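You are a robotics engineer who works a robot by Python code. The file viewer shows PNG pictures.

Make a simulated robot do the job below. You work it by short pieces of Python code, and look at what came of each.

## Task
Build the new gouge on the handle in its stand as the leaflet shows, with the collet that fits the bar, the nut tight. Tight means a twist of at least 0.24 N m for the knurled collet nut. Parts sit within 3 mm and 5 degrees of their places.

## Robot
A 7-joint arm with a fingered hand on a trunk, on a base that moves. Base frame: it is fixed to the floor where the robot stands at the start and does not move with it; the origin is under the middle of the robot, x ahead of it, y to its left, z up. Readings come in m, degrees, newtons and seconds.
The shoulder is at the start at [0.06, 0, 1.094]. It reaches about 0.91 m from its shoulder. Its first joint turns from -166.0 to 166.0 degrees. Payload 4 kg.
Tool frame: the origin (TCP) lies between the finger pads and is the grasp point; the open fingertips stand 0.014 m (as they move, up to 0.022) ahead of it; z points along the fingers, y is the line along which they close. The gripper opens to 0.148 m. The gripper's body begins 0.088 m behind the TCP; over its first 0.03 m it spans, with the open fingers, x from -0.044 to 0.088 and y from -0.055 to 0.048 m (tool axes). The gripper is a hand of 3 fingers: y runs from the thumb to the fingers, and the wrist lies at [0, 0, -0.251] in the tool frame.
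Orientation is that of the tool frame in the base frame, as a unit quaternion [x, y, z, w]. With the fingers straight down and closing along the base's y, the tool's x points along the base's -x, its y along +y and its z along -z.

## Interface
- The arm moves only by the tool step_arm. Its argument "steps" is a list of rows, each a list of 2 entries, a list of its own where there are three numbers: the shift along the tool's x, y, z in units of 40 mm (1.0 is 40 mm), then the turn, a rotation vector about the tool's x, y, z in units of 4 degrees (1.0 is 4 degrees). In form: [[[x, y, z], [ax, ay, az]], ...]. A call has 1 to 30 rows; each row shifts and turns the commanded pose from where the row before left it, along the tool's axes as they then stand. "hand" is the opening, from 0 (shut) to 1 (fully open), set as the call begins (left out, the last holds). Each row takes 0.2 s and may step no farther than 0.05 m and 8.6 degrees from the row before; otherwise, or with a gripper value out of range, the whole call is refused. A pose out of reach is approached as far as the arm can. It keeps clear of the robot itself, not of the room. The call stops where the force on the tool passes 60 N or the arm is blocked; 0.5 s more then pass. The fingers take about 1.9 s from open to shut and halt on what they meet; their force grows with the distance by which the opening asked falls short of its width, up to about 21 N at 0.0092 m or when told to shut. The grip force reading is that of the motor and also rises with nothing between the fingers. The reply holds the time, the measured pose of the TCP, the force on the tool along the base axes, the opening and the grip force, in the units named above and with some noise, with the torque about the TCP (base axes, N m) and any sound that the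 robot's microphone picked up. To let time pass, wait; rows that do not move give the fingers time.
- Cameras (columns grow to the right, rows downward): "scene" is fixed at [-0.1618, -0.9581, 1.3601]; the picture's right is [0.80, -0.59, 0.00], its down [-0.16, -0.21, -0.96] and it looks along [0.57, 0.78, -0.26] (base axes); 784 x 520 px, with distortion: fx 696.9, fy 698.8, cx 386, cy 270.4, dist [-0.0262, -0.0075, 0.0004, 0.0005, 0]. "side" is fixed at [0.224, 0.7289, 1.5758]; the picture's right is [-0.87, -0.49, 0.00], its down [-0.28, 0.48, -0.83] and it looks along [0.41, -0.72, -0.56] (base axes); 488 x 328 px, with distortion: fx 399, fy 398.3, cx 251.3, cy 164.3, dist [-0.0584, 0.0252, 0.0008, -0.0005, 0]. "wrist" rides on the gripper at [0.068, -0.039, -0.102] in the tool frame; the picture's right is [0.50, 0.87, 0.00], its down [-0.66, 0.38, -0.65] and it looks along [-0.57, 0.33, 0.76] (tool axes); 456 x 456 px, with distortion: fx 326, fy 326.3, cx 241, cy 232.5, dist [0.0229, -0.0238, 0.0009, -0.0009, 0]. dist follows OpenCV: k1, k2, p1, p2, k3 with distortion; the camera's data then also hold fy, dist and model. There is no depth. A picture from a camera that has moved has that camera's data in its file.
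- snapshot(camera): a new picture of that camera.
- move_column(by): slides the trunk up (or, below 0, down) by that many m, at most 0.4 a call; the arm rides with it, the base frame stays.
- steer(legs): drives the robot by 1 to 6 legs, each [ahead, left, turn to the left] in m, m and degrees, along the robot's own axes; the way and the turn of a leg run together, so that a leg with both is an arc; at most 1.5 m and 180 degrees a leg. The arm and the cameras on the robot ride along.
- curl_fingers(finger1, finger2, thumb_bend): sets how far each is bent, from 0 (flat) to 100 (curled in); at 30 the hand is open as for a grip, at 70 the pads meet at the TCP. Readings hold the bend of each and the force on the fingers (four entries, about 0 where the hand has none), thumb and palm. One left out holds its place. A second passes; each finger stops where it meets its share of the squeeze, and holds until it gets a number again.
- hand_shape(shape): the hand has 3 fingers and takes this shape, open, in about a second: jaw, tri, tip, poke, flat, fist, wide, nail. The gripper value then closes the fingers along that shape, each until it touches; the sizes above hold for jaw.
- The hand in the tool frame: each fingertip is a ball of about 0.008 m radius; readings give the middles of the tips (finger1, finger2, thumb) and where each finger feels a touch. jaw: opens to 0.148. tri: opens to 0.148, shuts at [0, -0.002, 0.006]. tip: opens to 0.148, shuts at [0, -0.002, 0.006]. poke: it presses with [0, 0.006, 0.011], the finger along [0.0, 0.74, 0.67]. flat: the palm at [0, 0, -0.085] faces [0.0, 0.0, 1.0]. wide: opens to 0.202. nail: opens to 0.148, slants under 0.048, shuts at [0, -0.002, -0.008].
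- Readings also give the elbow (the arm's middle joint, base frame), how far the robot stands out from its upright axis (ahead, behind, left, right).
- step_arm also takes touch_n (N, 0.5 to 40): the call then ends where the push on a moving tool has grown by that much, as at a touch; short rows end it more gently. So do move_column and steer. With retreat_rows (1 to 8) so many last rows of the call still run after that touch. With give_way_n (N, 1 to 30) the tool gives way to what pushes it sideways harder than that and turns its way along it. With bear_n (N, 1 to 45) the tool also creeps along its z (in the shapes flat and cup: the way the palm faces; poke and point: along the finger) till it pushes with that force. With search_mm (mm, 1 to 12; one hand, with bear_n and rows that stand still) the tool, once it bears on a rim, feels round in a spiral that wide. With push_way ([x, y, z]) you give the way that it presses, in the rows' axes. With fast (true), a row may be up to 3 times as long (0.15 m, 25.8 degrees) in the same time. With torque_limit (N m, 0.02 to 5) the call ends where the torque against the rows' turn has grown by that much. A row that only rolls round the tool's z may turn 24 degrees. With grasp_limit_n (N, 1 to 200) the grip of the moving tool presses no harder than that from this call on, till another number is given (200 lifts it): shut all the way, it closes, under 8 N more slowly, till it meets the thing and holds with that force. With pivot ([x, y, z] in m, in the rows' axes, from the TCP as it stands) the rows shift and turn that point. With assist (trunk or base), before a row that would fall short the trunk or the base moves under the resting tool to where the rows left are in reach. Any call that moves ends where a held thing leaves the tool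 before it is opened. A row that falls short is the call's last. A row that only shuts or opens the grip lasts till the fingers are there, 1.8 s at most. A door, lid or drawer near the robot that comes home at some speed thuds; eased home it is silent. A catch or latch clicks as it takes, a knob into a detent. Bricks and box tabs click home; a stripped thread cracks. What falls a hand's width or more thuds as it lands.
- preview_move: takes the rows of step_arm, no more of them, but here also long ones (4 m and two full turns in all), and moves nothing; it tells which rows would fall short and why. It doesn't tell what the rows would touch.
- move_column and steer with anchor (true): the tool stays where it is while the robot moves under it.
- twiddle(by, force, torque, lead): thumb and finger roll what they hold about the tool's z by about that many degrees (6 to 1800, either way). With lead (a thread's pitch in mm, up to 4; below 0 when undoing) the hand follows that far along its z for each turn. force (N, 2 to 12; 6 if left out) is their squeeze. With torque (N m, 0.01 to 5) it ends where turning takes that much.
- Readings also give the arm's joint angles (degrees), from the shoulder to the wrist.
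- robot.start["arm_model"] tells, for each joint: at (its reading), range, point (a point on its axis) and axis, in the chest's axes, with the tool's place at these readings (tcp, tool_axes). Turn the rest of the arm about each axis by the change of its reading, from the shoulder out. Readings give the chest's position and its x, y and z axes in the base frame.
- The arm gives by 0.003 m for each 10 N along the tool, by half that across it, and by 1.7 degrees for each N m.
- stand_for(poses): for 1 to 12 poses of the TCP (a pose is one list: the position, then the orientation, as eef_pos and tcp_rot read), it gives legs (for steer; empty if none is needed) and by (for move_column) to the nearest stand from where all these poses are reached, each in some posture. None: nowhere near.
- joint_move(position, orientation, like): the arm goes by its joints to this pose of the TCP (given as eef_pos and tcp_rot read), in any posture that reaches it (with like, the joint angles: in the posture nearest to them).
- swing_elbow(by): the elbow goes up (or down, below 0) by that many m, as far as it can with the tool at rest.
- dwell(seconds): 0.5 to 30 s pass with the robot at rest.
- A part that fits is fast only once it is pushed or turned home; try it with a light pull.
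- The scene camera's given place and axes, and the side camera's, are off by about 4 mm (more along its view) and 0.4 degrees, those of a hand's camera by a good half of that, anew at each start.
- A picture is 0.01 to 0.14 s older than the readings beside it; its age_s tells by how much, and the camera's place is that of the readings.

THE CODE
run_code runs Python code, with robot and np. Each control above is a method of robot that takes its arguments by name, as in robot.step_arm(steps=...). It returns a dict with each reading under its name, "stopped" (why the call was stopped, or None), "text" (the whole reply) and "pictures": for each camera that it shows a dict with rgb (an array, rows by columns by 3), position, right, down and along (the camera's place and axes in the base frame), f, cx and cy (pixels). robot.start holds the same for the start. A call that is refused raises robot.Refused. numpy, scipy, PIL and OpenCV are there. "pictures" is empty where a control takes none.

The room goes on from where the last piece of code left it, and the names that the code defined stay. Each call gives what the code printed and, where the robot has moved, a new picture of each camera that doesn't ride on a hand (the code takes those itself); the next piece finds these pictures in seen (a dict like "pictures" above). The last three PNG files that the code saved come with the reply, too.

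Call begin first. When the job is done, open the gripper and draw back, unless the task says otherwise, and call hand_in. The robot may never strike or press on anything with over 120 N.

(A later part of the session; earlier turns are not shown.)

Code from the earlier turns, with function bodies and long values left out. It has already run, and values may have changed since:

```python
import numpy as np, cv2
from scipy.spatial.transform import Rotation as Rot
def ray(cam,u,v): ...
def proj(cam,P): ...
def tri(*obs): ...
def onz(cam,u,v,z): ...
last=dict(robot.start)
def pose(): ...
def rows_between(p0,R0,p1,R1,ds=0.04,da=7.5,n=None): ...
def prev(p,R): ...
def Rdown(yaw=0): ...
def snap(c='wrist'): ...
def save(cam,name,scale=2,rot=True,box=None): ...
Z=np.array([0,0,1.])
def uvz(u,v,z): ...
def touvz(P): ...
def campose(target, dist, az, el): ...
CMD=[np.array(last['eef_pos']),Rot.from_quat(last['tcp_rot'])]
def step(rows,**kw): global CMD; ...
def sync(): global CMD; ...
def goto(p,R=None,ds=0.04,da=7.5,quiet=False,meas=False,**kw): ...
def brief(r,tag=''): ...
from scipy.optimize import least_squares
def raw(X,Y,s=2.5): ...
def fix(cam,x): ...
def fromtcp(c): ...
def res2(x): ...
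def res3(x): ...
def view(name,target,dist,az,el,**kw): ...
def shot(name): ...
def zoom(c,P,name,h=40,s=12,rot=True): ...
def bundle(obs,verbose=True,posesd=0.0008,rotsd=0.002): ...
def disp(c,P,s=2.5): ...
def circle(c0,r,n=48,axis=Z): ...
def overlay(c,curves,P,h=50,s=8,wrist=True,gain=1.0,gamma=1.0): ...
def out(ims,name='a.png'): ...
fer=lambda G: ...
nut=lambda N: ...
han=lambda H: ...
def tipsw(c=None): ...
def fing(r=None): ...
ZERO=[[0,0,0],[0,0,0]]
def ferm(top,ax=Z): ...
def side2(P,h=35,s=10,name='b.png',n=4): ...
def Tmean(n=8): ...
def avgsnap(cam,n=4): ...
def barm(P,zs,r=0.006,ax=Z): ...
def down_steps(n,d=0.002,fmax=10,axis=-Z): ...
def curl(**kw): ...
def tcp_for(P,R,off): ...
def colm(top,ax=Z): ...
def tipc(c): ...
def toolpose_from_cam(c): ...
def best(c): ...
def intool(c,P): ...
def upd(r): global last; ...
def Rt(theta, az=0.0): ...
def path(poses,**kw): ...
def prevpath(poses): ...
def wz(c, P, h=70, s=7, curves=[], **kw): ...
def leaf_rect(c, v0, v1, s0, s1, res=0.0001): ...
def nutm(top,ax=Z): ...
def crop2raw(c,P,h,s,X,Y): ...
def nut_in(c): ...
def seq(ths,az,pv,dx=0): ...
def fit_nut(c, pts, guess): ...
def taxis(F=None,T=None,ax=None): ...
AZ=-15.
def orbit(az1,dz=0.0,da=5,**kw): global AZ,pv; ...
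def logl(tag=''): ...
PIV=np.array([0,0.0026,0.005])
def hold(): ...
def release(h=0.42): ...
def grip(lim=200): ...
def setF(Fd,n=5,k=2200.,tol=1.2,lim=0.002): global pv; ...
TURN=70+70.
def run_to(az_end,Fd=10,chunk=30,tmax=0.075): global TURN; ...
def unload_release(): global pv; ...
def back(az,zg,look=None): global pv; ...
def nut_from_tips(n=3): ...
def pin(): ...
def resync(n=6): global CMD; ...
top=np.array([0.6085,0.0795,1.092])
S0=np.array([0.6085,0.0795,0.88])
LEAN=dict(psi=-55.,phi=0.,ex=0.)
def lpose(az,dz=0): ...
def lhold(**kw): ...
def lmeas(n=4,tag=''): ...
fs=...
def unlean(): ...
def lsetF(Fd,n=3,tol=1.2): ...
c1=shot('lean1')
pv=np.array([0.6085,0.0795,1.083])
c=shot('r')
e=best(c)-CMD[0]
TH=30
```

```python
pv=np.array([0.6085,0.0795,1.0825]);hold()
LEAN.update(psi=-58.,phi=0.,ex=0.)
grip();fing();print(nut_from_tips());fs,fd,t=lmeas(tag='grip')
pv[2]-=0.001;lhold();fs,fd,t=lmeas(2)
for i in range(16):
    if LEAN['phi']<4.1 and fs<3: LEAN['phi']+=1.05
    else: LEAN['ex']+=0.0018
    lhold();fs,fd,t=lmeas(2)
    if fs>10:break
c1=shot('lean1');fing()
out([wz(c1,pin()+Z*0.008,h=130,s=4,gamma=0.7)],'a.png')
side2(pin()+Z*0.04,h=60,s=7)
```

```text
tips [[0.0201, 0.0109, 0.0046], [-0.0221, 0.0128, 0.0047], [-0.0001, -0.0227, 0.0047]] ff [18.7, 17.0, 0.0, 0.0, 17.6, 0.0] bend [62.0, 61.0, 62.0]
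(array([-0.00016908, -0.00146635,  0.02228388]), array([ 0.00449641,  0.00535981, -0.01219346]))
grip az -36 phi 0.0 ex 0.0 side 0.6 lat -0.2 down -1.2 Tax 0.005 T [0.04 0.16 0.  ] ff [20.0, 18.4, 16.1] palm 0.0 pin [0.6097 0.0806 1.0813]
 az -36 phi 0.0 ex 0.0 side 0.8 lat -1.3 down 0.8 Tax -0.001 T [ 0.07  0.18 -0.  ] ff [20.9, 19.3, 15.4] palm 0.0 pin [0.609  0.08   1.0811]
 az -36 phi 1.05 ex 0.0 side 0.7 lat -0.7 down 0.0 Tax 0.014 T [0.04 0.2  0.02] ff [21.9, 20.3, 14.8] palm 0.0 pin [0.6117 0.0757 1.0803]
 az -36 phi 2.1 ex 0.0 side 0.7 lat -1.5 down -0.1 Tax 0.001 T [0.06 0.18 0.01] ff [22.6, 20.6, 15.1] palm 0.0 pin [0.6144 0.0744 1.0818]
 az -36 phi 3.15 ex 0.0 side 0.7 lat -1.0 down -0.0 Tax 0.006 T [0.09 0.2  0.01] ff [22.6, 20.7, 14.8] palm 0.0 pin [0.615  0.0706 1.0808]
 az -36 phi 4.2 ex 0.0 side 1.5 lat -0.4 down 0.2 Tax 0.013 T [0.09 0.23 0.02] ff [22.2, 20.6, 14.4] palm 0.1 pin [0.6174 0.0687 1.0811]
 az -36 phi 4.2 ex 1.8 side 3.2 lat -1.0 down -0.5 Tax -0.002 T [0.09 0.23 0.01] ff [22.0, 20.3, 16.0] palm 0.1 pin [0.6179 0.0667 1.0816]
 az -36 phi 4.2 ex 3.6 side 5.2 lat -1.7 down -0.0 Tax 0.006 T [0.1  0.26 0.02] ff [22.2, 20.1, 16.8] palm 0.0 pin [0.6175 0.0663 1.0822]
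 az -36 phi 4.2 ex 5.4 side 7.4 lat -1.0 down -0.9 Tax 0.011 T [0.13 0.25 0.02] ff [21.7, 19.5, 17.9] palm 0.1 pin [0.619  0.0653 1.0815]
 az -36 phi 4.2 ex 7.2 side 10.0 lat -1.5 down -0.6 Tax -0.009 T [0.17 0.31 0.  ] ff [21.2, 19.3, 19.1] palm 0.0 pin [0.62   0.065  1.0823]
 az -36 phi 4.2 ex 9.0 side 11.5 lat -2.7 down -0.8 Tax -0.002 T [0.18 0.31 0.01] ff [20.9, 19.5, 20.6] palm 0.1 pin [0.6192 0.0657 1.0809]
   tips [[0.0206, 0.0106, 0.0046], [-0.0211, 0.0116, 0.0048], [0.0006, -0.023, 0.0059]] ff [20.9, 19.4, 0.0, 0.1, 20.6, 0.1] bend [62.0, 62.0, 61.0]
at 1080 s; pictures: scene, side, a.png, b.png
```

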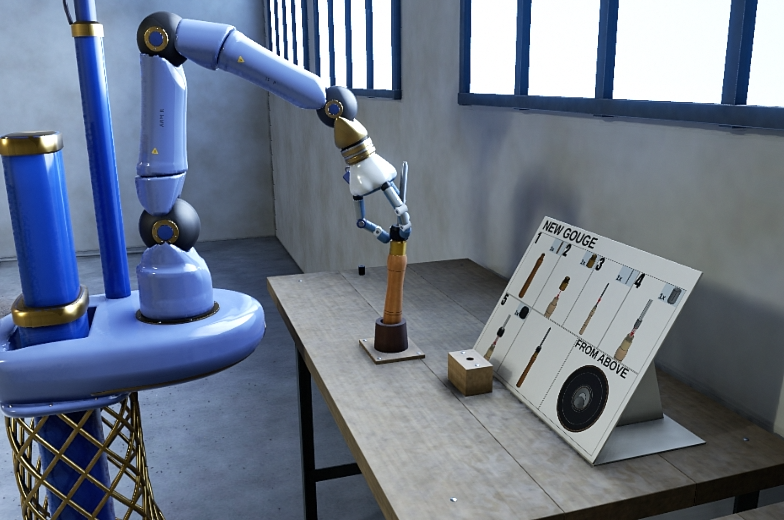

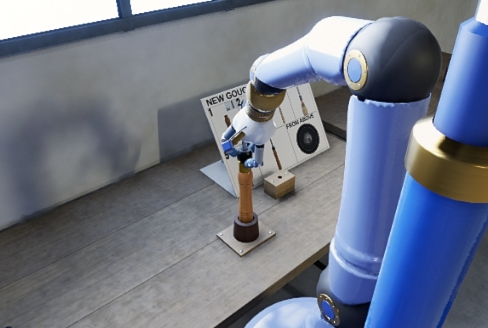

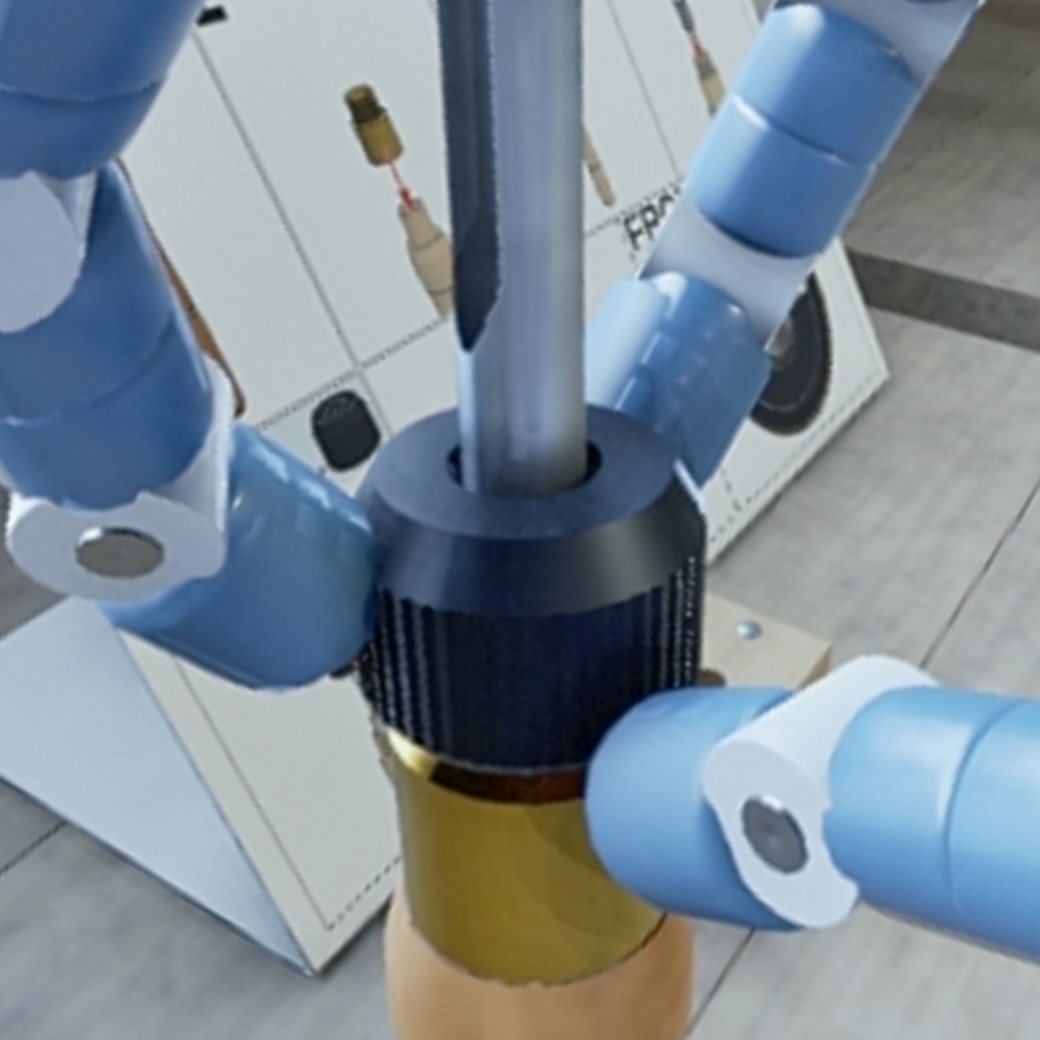

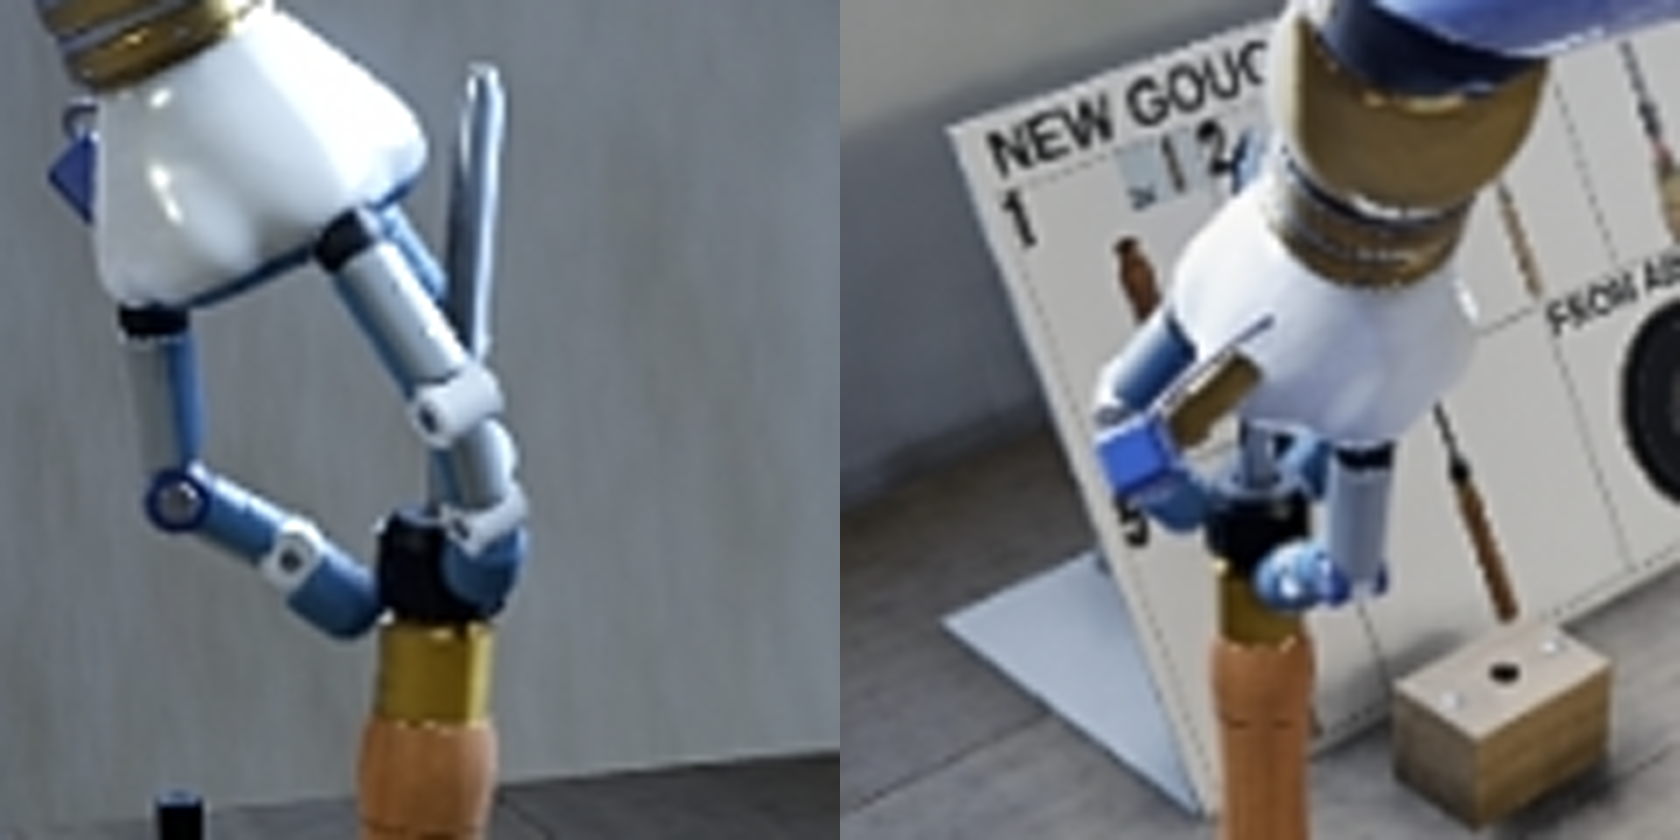

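```python
def lturn(az_end,st=4,tstop=0.33,n=4,pics=None):
    global AZ,TURN
    while AZ>az_end+0.1:
        a=max(az_end,AZ-st);TURN+=AZ-a;AZ=a
        p,R,_,_=lpose(AZ);r=goto(p,R,quiet=True,ds=0.002,da=2)
        if r['stopped']:print('STOP',r['stopped']);return 'stopped'
        fs,fd,t=lmeas(n)
        if pics is not None: pics.append((AZ,snap(),pin()))
        if t>tstop:return 'torque'
        if fs<6:return 'side lost'
    return 'end'
pv[2]-=0.001;lhold();lmeas(3)
pics=[(AZ,snap(),pin())]
res=lturn(-76,pics=pics);print(res);fing()
sel=[pics[i] for i in np.unique(np.linspace(0,len(pics)-1,4).round().astype(int))]
print([s[0] for s in sel])
out([wz(s[1],s[2]+Z*0.012,h=110,s=2,gamma=0.7) for s in sel],'a.png')
side2(pin()+Z*0.04,h=60,s=7)
```

```text
az -36 phi 4.2 ex 9.0 side 12.1 lat -2.0 down -0.9 Tax -0.025 T [ 0.18  0.31 -0.01] ff [21.0, 19.5, 20.3] palm 0.1 pin [0.6191 0.0656 1.0808]
 az -40 phi 4.2 ex 9.0 side 11.4 lat -2.1 down -0.7 Tax 0.123 T [0.21 0.28 0.13] ff [22.8, 18.9, 21.0] palm 0.1 pin [0.6188 0.0655 1.0807]
 az -44 phi 4.2 ex 9.0 side 11.6 lat -2.0 down -1.0 Tax 0.142 T [0.19 0.32 0.16] ff [22.4, 18.7, 21.4] palm 0.0 pin [0.6201 0.0647 1.0824]
 az -48 phi 4.2 ex 9.0 side 11.2 lat -2.4 down -0.8 Tax 0.146 T [0.17 0.34 0.16] ff [22.1, 19.0, 21.1] palm 0.0 pin [0.6199 0.0646 1.0823]
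 az -52 phi 4.2 ex 9.0 side 11.5 lat -2.5 down -0.6 Tax 0.202 T [0.19 0.3  0.21] ff [22.5, 19.3, 21.2] palm 0.0 pin [0.6199 0.0646 1.0822]
 az -56 phi 4.2 ex 9.0 side 12.2 lat -2.4 down -1.1 Tax 0.192 T [0.22 0.32 0.2 ] ff [22.1, 19.4, 22.4] palm 0.0 pin [0.6188 0.064  1.0822]
 az -60 phi 4.2 ex 9.0 side 11.8 lat -2.7 down -1.0 Tax 0.192 T [0.21 0.31 0.2 ] ff [22.1, 20.0, 21.5] palm 0.0 pin [0.6196 0.0636 1.0816]
 az -64 phi 4.2 ex 9.0 side 12.0 lat -3.0 down -1.0 Tax 0.213 T [0.25 0.29 0.22] ff [21.0, 19.9, 21.4] palm 0.1 pin [0.62   0.0639 1.0816]
 az -68 phi 4.2 ex 9.0 side 11.9 lat -1.7 down -0.8 Tax 0.178 T [0.22 0.23 0.18] ff [20.5, 20.9, 19.1] palm 0.1 pin [0.62   0.0642 1.0822]
 az -72 phi 4.2 ex 9.0 side 12.3 lat -1.0 down -0.5 Tax 0.223 T [0.28 0.22 0.23] ff [20.4, 21.3, 18.7] palm 0.0 pin [0.6198 0.064  1.0816]
 az -76 phi 4.2 ex 9.0 side 12.1 lat -1.4 down -1.0 Tax 0.246 T [0.27 0.23 0.25] ff [20.0, 21.1, 18.6] palm 0.1 pin [0.6205 0.0658 1.0815]
end
   tips [[0.0184, 0.01, 0.0053], [-0.0229, 0.0117, 0.0044], [-0.0002, -0.024, 0.0047]] ff [20.0, 21.1, 0.1, 0.0, 18.6, 0.1] bend [64.0, 61.0, 61.0]
[-36, -48, -64, -76]
at 1108 s; pictures: scene, side, a.png, b.png
```

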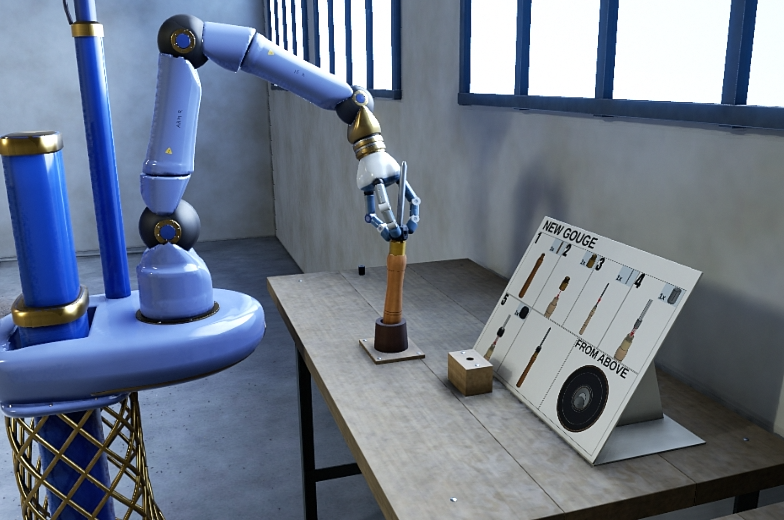

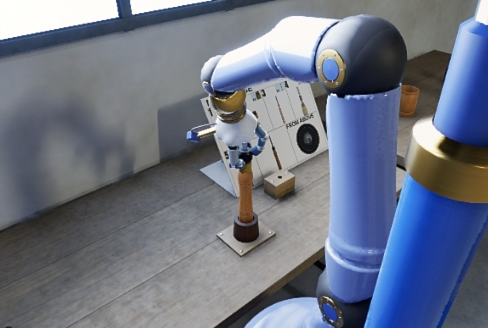

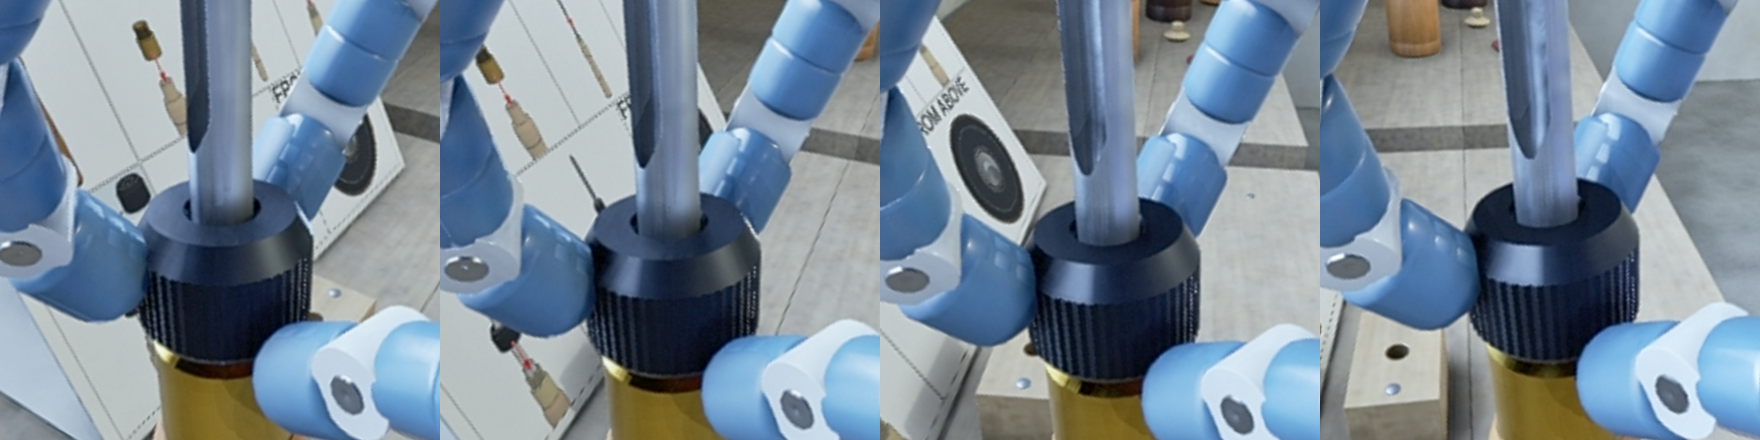

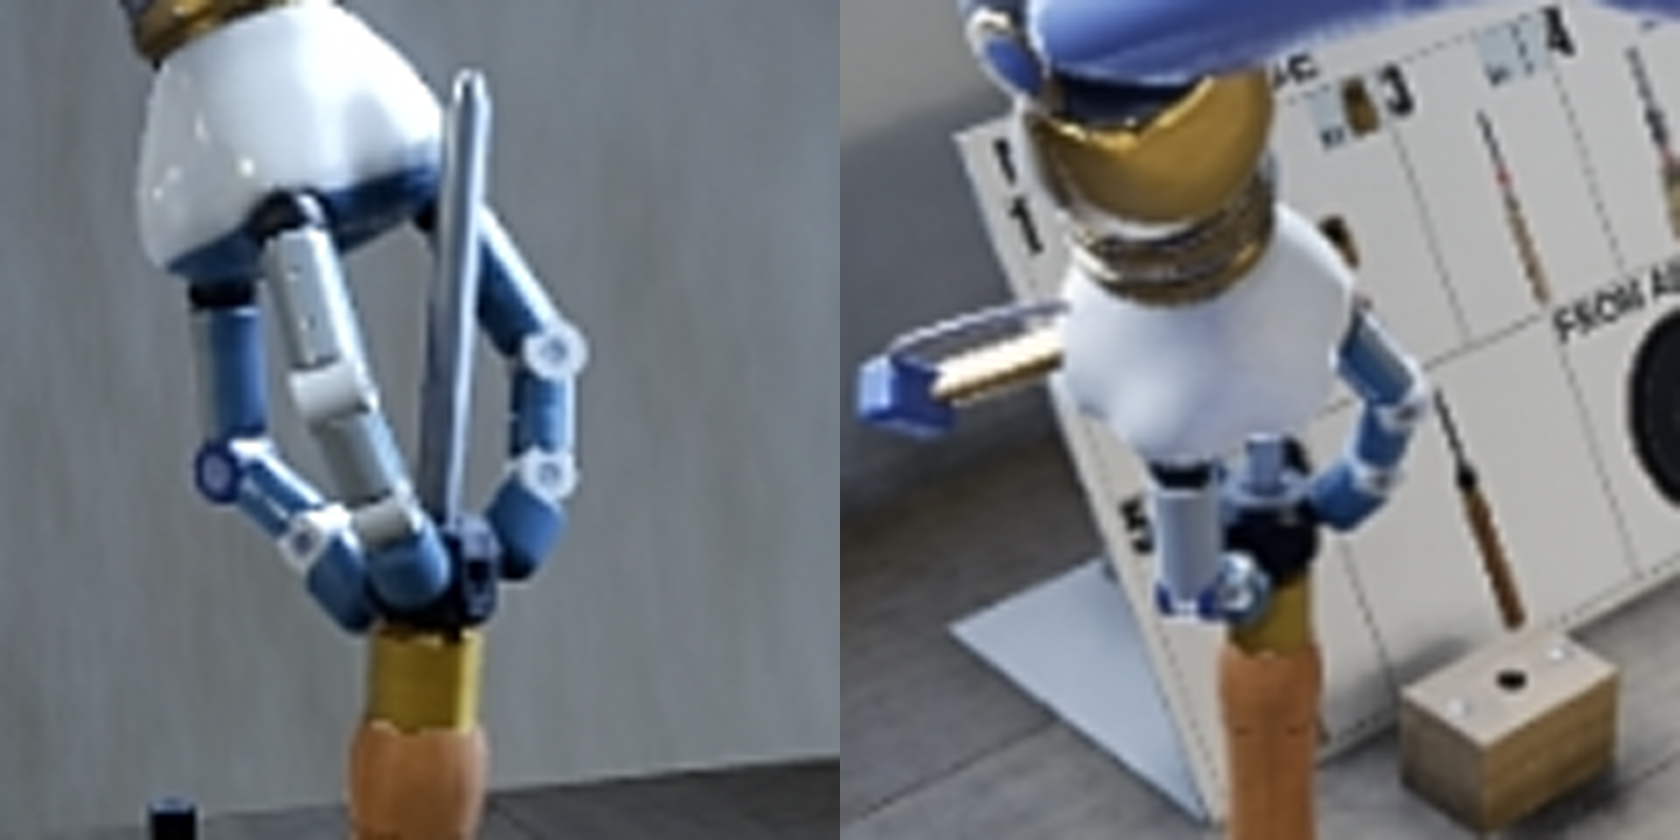

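```python
def tfine(n=10):
    Ts=[];Fs=[];Tp=[]
    for i in range(n):
        r=step([ZERO]);Ts.append(r['wrist_torque']);Fs.append(r['ft_force']);Tp.append(r['fingertips'])
    F=np.mean(Fs,0);T=np.mean(Ts,0);_,R,ax,d=lpose(AZ)
    tips=R.apply(np.mean(Tp,0));e1=np.cross(ax,[0,1,0]);e1/=np.linalg.norm(e1);e2=np.cross(ax,e1)
    q=np.c_[tips@e1,tips@e2]
    s=least_squares(lambda x:np.hypot(q[:,0]-x[0],q[:,1]-x[1])-x[2],[0,0,0.023]).x
    c=s[0]*e1+s[1]*e2
    t1=(T+np.cross(-c,F))@ax;t0=(T+np.cross(-R.apply(PIV),F))@ax
    print('   fine: about tips centre',round(t1,3),'about pinch',round(t0,3),'+-',(np.std(np.array(Ts)[:,2])/np.sqrt(n)).round(3),'r',s[2].round(4),'F',F.round(1))
    return t1,t0
tfine()
pics=[(AZ,snap(),pin())]
res=lturn(-108,pics=pics,tstop=0.335);print(res);fing();tfine()
sel=[pics[i] for i in np.unique(np.linspace(0,len(pics)-1,4).round().astype(int))]
print([s[0] for s in sel])
out([wz(s[1],s[2]+Z*0.012,h=110,s=2,gamma=0.7) for s in sel],'a.png')
side2(pin()+Z*0.04,h=60,s=7)
```

```text
fine: about tips centre 0.231 about pinch 0.205 +- 0.007 r 0.0218 F [-7.3  9.4  0.1]
 az -80 phi 4.2 ex 9.0 side 12.7 lat -0.7 down -1.2 Tax 0.205 T [0.29 0.15 0.2 ] ff [18.0, 21.3, 19.4] palm 0.0 pin [0.6207 0.0658 1.0813]
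 az -84 phi 4.2 ex 9.0 side 13.2 lat -1.0 down -1.2 Tax 0.242 T [0.29 0.08 0.24] ff [16.8, 21.3, 19.1] palm 0.0 pin [0.622  0.0647 1.0804]
 az -88 phi 4.2 ex 9.0 side 12.7 lat -0.3 down -1.3 Tax 0.258 T [0.27 0.04 0.25] ff [15.9, 21.6, 18.6] palm 0.1 pin [0.6217 0.0648 1.0803]
 az -92 phi 4.2 ex 9.0 side 13.0 lat -0.6 down -1.4 Tax 0.213 T [0.29 0.03 0.2 ] ff [14.7, 21.8, 18.4] palm 0.0 pin [0.6208 0.0645 1.081 ]
 az -96 phi 4.2 ex 9.0 side 11.0 lat -1.3 down -0.9 Tax 0.231 T [ 0.27 -0.01  0.22] ff [14.6, 22.0, 17.0] palm 0.0 pin [0.6204 0.0643 1.0811]
 az -100 phi 4.2 ex 9.0 side 12.0 lat -1.8 down -1.2 Tax 0.219 T [ 0.22 -0.02  0.21] ff [14.3, 22.7, 16.4] palm 0.0 pin [0.6209 0.0649 1.0809]
 az -104 phi 4.2 ex 9.0 side 12.5 lat -1.9 down -1.1 Tax 0.262 T [ 0.25 -0.04  0.25] ff [13.8, 23.0, 16.6] palm 0.1 pin [0.6212 0.0651 1.0808]
 az -108 phi 4.2 ex 9.0 side 11.7 lat -2.5 down -0.9 Tax 0.3 T [ 0.26 -0.06  0.29] ff [13.8, 23.7, 16.6] palm 0.0 pin [0.6212 0.0646 1.0816]
end
   tips [[0.0178, 0.0096, 0.0049], [-0.0243, 0.0126, 0.0046], [0.0002, -0.022, 0.0051]] ff [13.8, 23.7, 0.0, 0.0, 16.6, 0.0] bend [64.0, 60.0, 61.0]
   fine: about tips centre 0.203 about pinch 0.182 +- 0.019 r 0.022 F [-8.8  7.5  0.4]
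[-76, -88, -96, -108]
at 1142 s; pictures: scene, side, a.png, b.png
```

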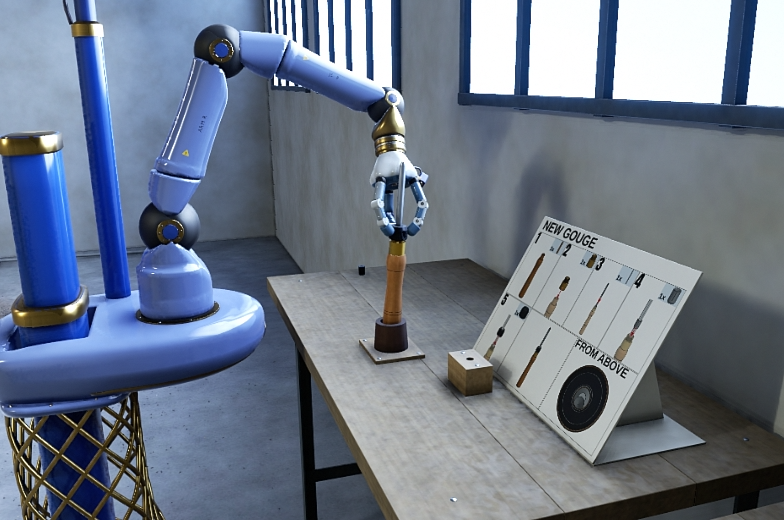

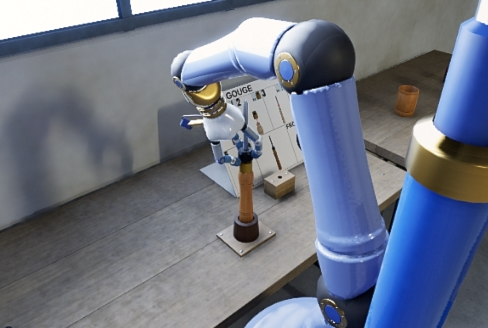

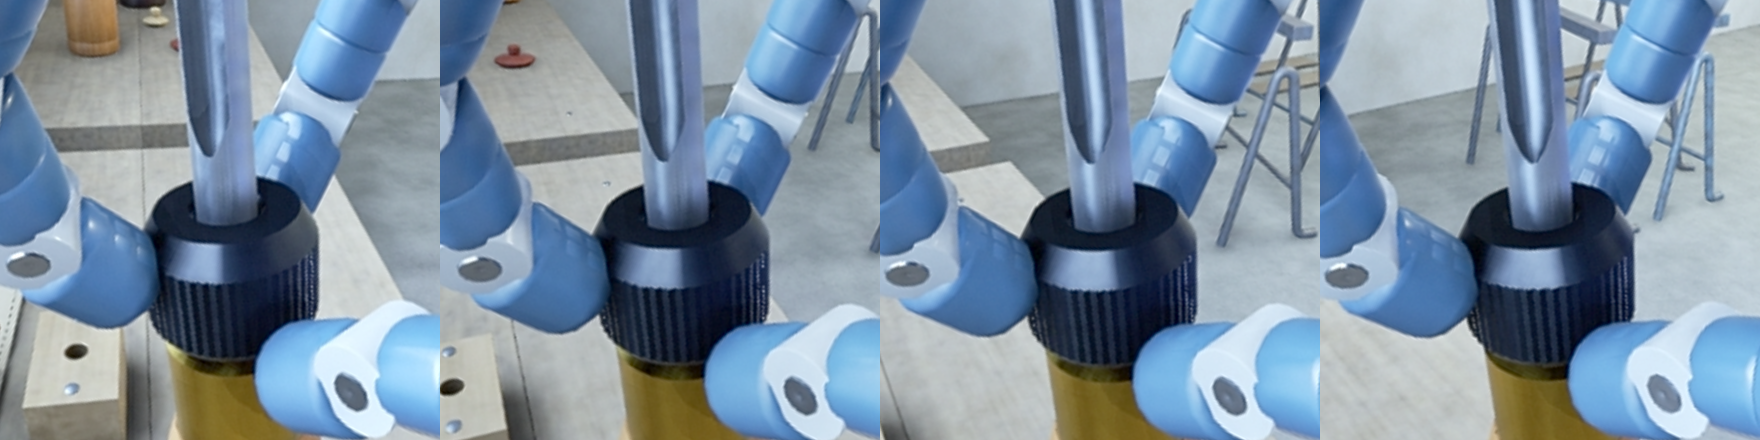

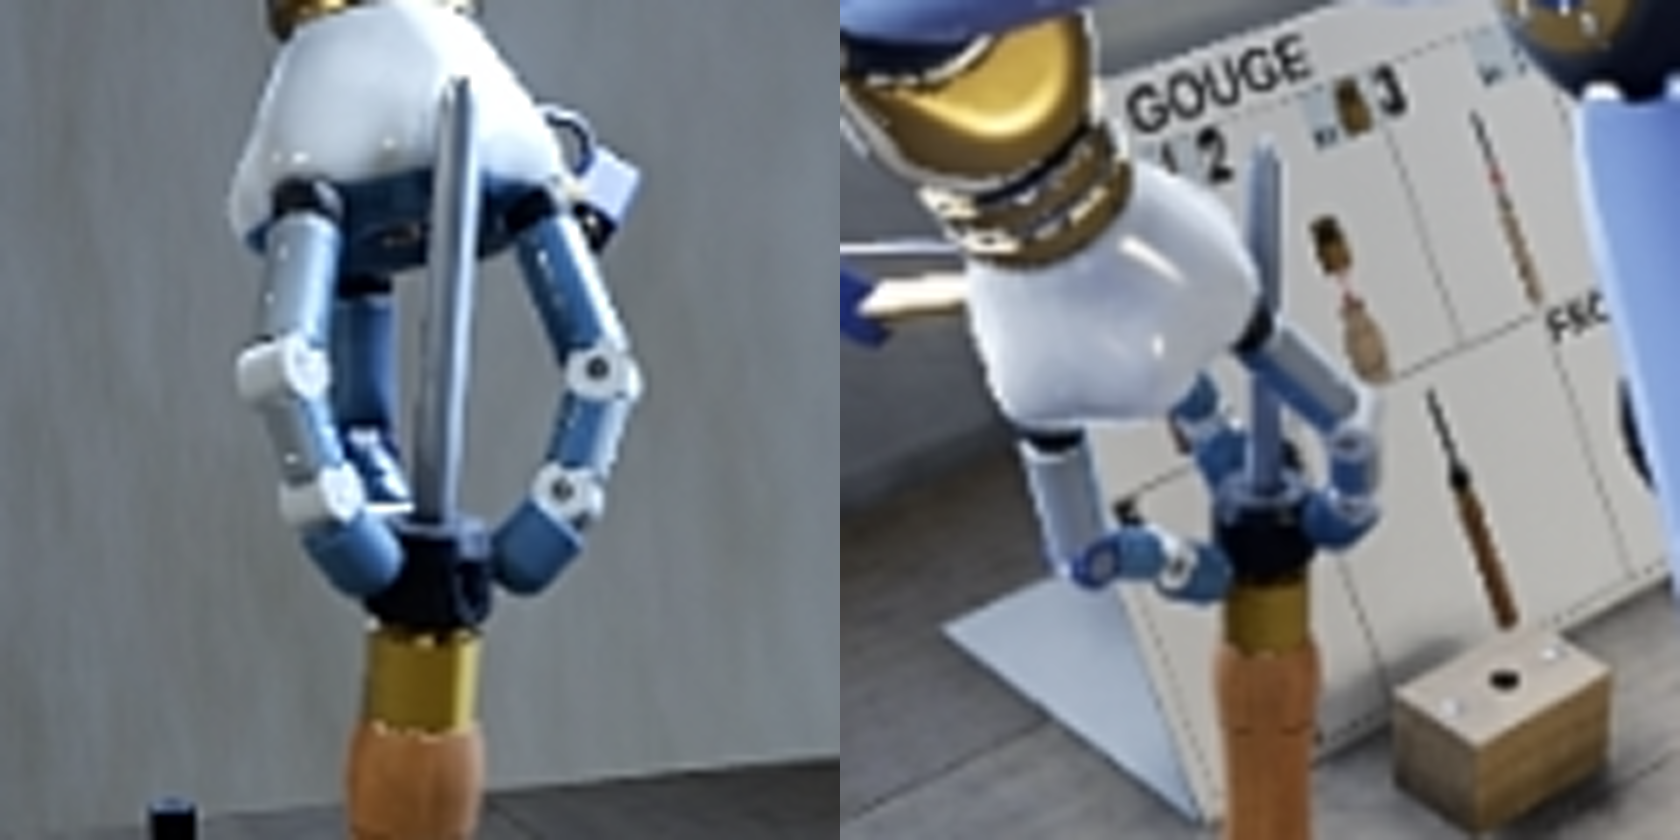

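```python
LEAN['ex']=0.006;lhold();lmeas(2)
unlean();lmeas(2,'upright');release(0.4)
pv=np.array([0.6085,0.0795,1.0835]);hold()
c0=shot('r');e=best(c0)-CMD[0];dr=np.degrees((pose()[1]*CMD[1].inv()).as_rotvec());print('err',(e*1000).round(1),dr.round(2))
CMD[0]=CMD[0]+e;hold()
orbit(-36,da=6)
c=shot('r2');e=best(c)-CMD[0];dr=np.degrees((pose()[1]*CMD[1].inv()).as_rotvec());print('err',(e*1000).round(1),dr.round(2))
CMD[0]=CMD[0]+e;hold()
top=np.array([0.6085,0.0795,1.092])
out([wz(c0,top,h=130,s=3,gamma=0.7,curves=nutm(top)),wz(c,top,h=130,s=3,gamma=0.7,curves=nutm(top))],'a.png')
side2(top-Z*0.06,h=110,s=4)
```

```text
az -108 phi 4.2 ex 6.0 side 7.3 lat -1.6 down -0.8 Tax 0.065 T [ 0.2  -0.1   0.05] ff [14.7, 23.7, 14.8] palm 0.0 pin [0.6201 0.0653 1.0803]
upright az -108 phi 0 ex 0 side 0.5 lat 0.9 down 0.0 Tax -0.011 T [ 0.2  -0.12 -0.01] ff [16.8, 21.8, 12.9] palm 0.0 pin [0.6102 0.0811 1.0801]
err [ 1.3  0.4 -1. ] [ 0.07  0.02 -0.12]
err [ 0.4 -0.1  1.2] [-0.16  0.24 -0.04]
at 1161 s; pictures: scene, side, a.png, b.png
```

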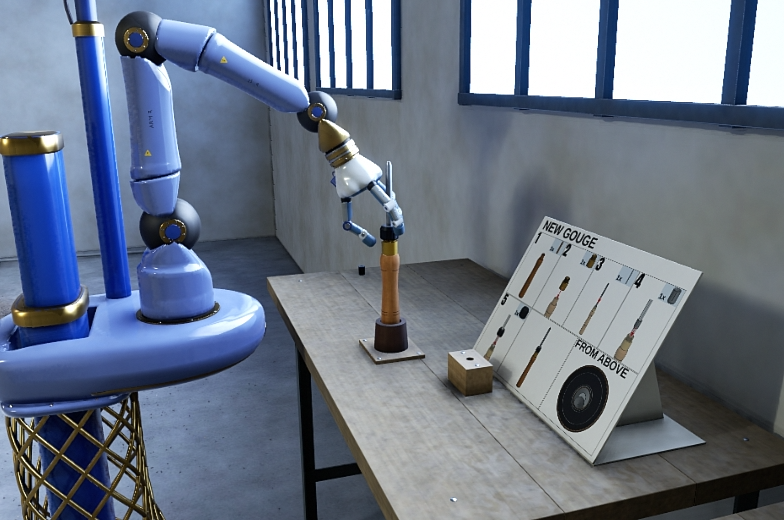

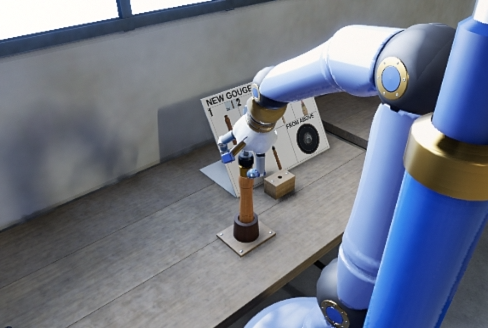

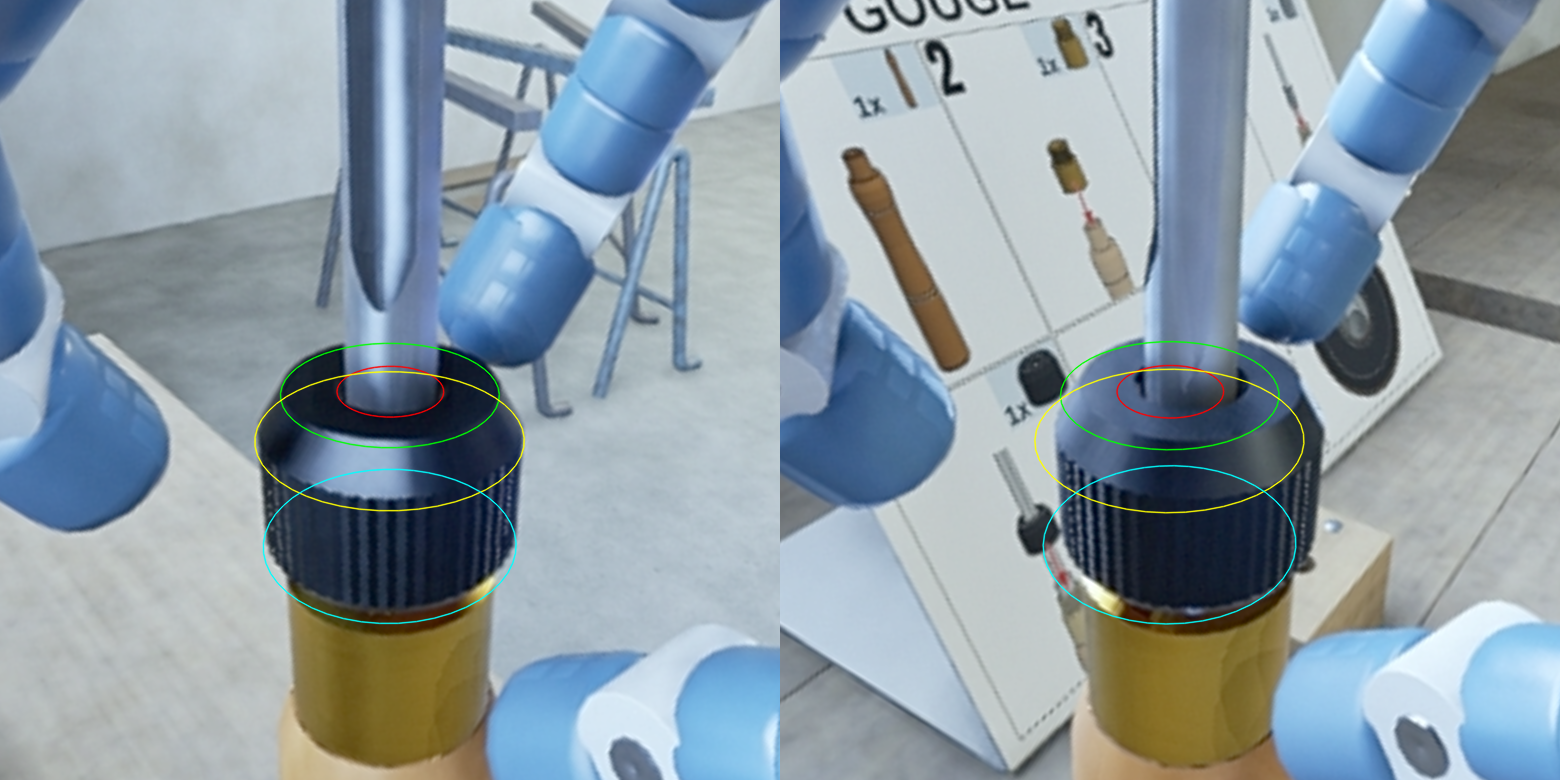

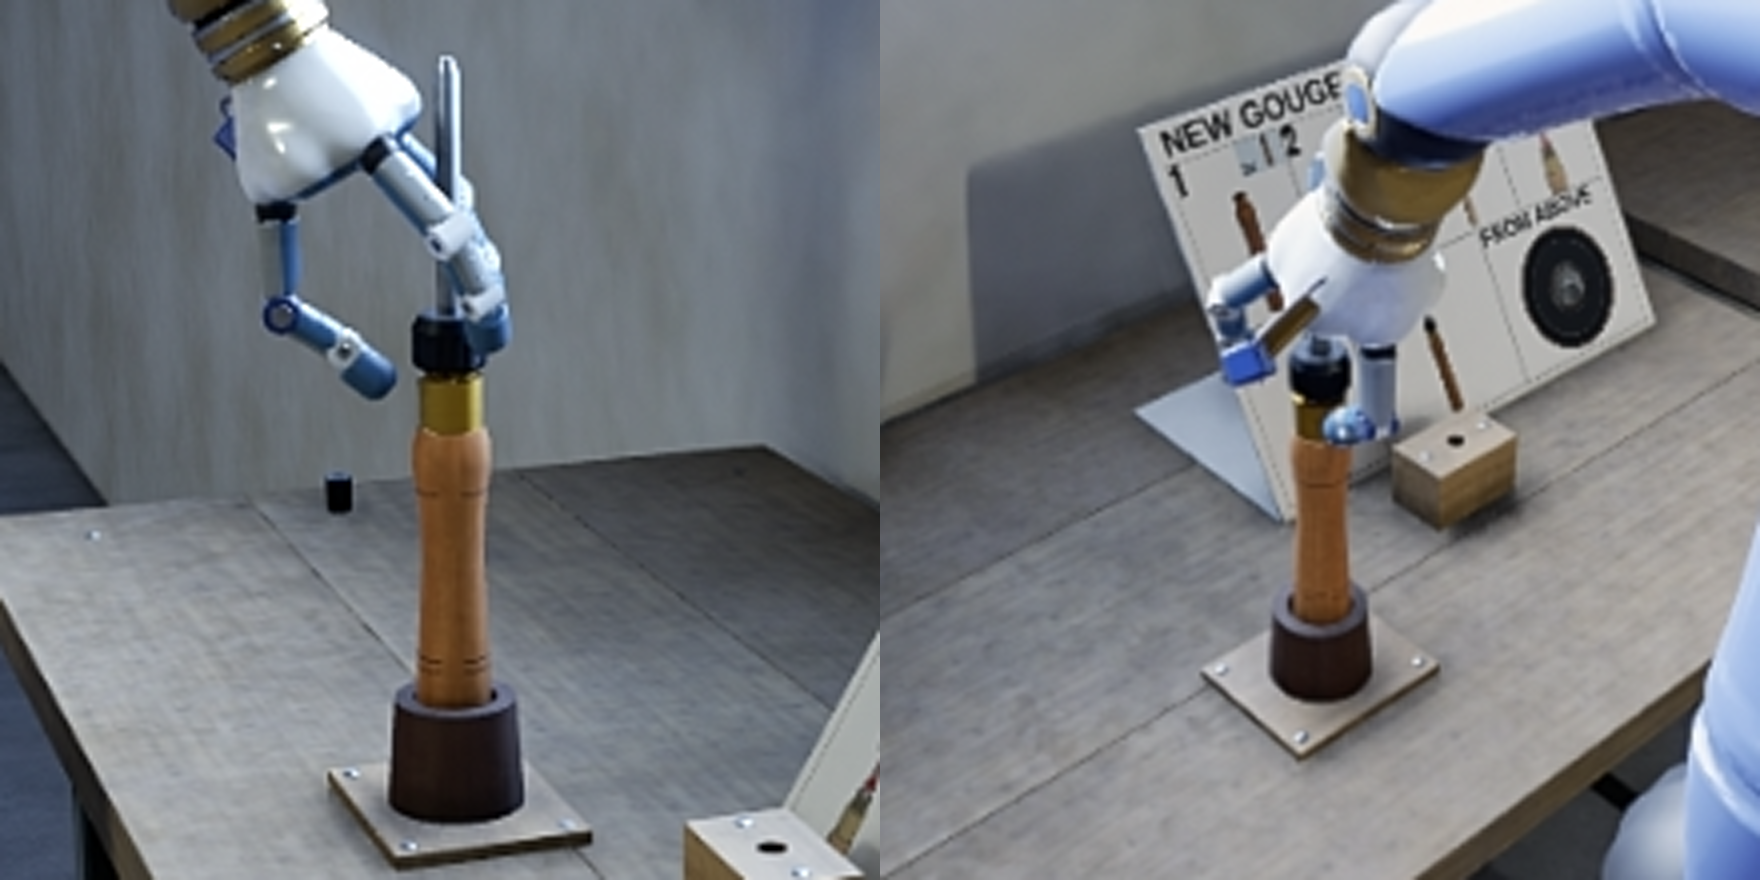

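```python
pv=np.array([0.607,0.079,1.0835]);hold();orbit(-58,da=6)
LEAN.update(psi=-72.,phi=0.,ex=0.)
grip();fing();print(nut_from_tips());fs,fd,t=lmeas(2,tag='grip')
for i in range(5):
    if fd>6.5:break
    pv[2]-=0.0015;lhold();fs,fd,t=lmeas(2,'down')
for i in range(16):
    if LEAN['phi']<4.1 and fs<3: LEAN['phi']+=1.05
    else: LEAN['ex']+=0.002
    lhold();fs,fd,t=lmeas(2)
    if fs>14.5:break
c1=shot('lean2');fing()
out([wz(c1,pin()+Z*0.008,h=130,s=4,gamma=0.7)],'a.png')
side2(pin()+Z*0.04,h=60,s=7)
```

```text
tips [[0.0201, 0.0116, 0.0055], [-0.0213, 0.013, 0.0051], [-0.0001, -0.0225, 0.005]] ff [14.5, 12.7, 0.0, 0.0, 13.4, 0.0] bend [62.0, 61.0, 61.0]
(array([-0.00042343, -0.00082719,  0.0222253 ]), array([ 0.00406699,  0.0051134 , -0.01255   ]))
grip az -58 phi 0.0 ex 0.0 side 0.1 lat 0.2 down 0.5 Tax -0.016 T [ 0.11  0.08 -0.02] ff [14.8, 12.5, 12.2] palm 0.0 pin [0.6072 0.0809 1.0825]
down az -58 phi 0.0 ex 0.0 side 0.8 lat 0.6 down 2.9 Tax 0.002 T [0.16 0.06 0.  ] ff [19.8, 17.7, 17.4] palm 0.0 pin [0.6072 0.0818 1.0819]
down az -58 phi 0.0 ex 0.0 side 1.2 lat 0.6 down 4.4 Tax 0.016 T [0.19 0.05 0.02] ff [21.4, 19.3, 17.6] palm 0.0 pin [0.6059 0.081  1.0817]
down az -58 phi 0.0 ex 0.0 side 0.6 lat 0.3 down 7.2 Tax -0.022 T [ 0.19  0.06 -0.02] ff [22.1, 19.8, 17.9] palm 0.0 pin [0.6062 0.0812 1.0813]
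 az -58 phi 1.05 ex 0.0 side 1.8 lat 0.3 down 9.4 Tax -0.028 T [ 0.19  0.04 -0.03] ff [22.4, 20.2, 17.5] palm 0.0 pin [0.6079 0.0782 1.0816]
 az -58 phi 2.1 ex 0.0 side 2.0 lat -0.3 down 7.9 Tax -0.022 T [ 0.18  0.08 -0.02] ff [22.1, 20.3, 17.9] palm 0.0 pin [0.6088 0.0742 1.0807]
 az -58 phi 3.15 ex 0.0 side 2.4 lat 0.9 down 8.3 Tax -0.023 T [ 0.17  0.08 -0.02] ff [22.3, 20.0, 18.4] palm 0.1 pin [0.611  0.0714 1.082 ]
 az -58 phi 4.2 ex 0.0 side 2.6 lat 0.5 down 8.7 Tax -0.051 T [ 0.21  0.08 -0.05] ff [22.2, 20.6, 18.9] palm 0.1 pin [0.6119 0.0679 1.0807]
 az -58 phi 4.2 ex 2.0 side 2.6 lat 0.7 down 11.0 Tax -0.052 T [ 0.27  0.1  -0.05] ff [22.3, 20.6, 19.6] palm 0.0 pin [0.6117 0.0652 1.0822]
 az -58 phi 4.2 ex 4.0 side 2.8 lat 0.9 down 8.2 Tax -0.033 T [ 0.3   0.11 -0.03] ff [22.1, 20.6, 20.1] palm 0.0 pin [0.6128 0.0658 1.0805]
 az -58 phi 4.2 ex 6.0 side 5.6 lat 0.3 down 7.8 Tax -0.063 T [ 0.31  0.11 -0.06] ff [21.5, 19.8, 21.6] palm 0.1 pin [0.6129 0.0642 1.0808]
 az -58 phi 4.2 ex 8.0 side 8.6 lat 0.3 down 8.3 Tax -0.028 T [ 0.37  0.14 -0.03] ff [20.9, 19.2, 23.2] palm 0.1 pin [0.6126 0.0631 1.0807]
 az -58 phi 4.2 ex 10.0 side 11.8 lat 0.3 down 10.3 Tax -0.06 T [ 0.41  0.14 -0.06] ff [20.9, 19.0, 25.7] palm 0.0 pin [0.6138 0.0622 1.0832]
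 az -58 phi 4.2 ex 12.0 side 13.7 lat -0.1 down 8.5 Tax -0.085 T [ 0.43  0.14 -0.09] ff [20.9, 19.4, 26.0] palm 0.1 pin [0.6143 0.0617 1.0816]
 az -58 phi 4.2 ex 14.0 side 15.8 lat -1.4 down 8.2 Tax -0.021 T [ 0.43  0.19 -0.02] ff [18.6, 17.2, 31.2] palm 0.1 pin [0.6152 0.0609 1.0821]
   tips [[0.0206, 0.0109, 0.0052], [-0.0212, 0.0116, 0.0037], [0.0004, -0.0237, 0.0038]] ff [18.6, 17.2, 0.1, 0.0, 31.2, 0.0] bend [63.0, 62.0, 60.0]
at 1186 s; pictures: scene, side, a.png, b.png
```

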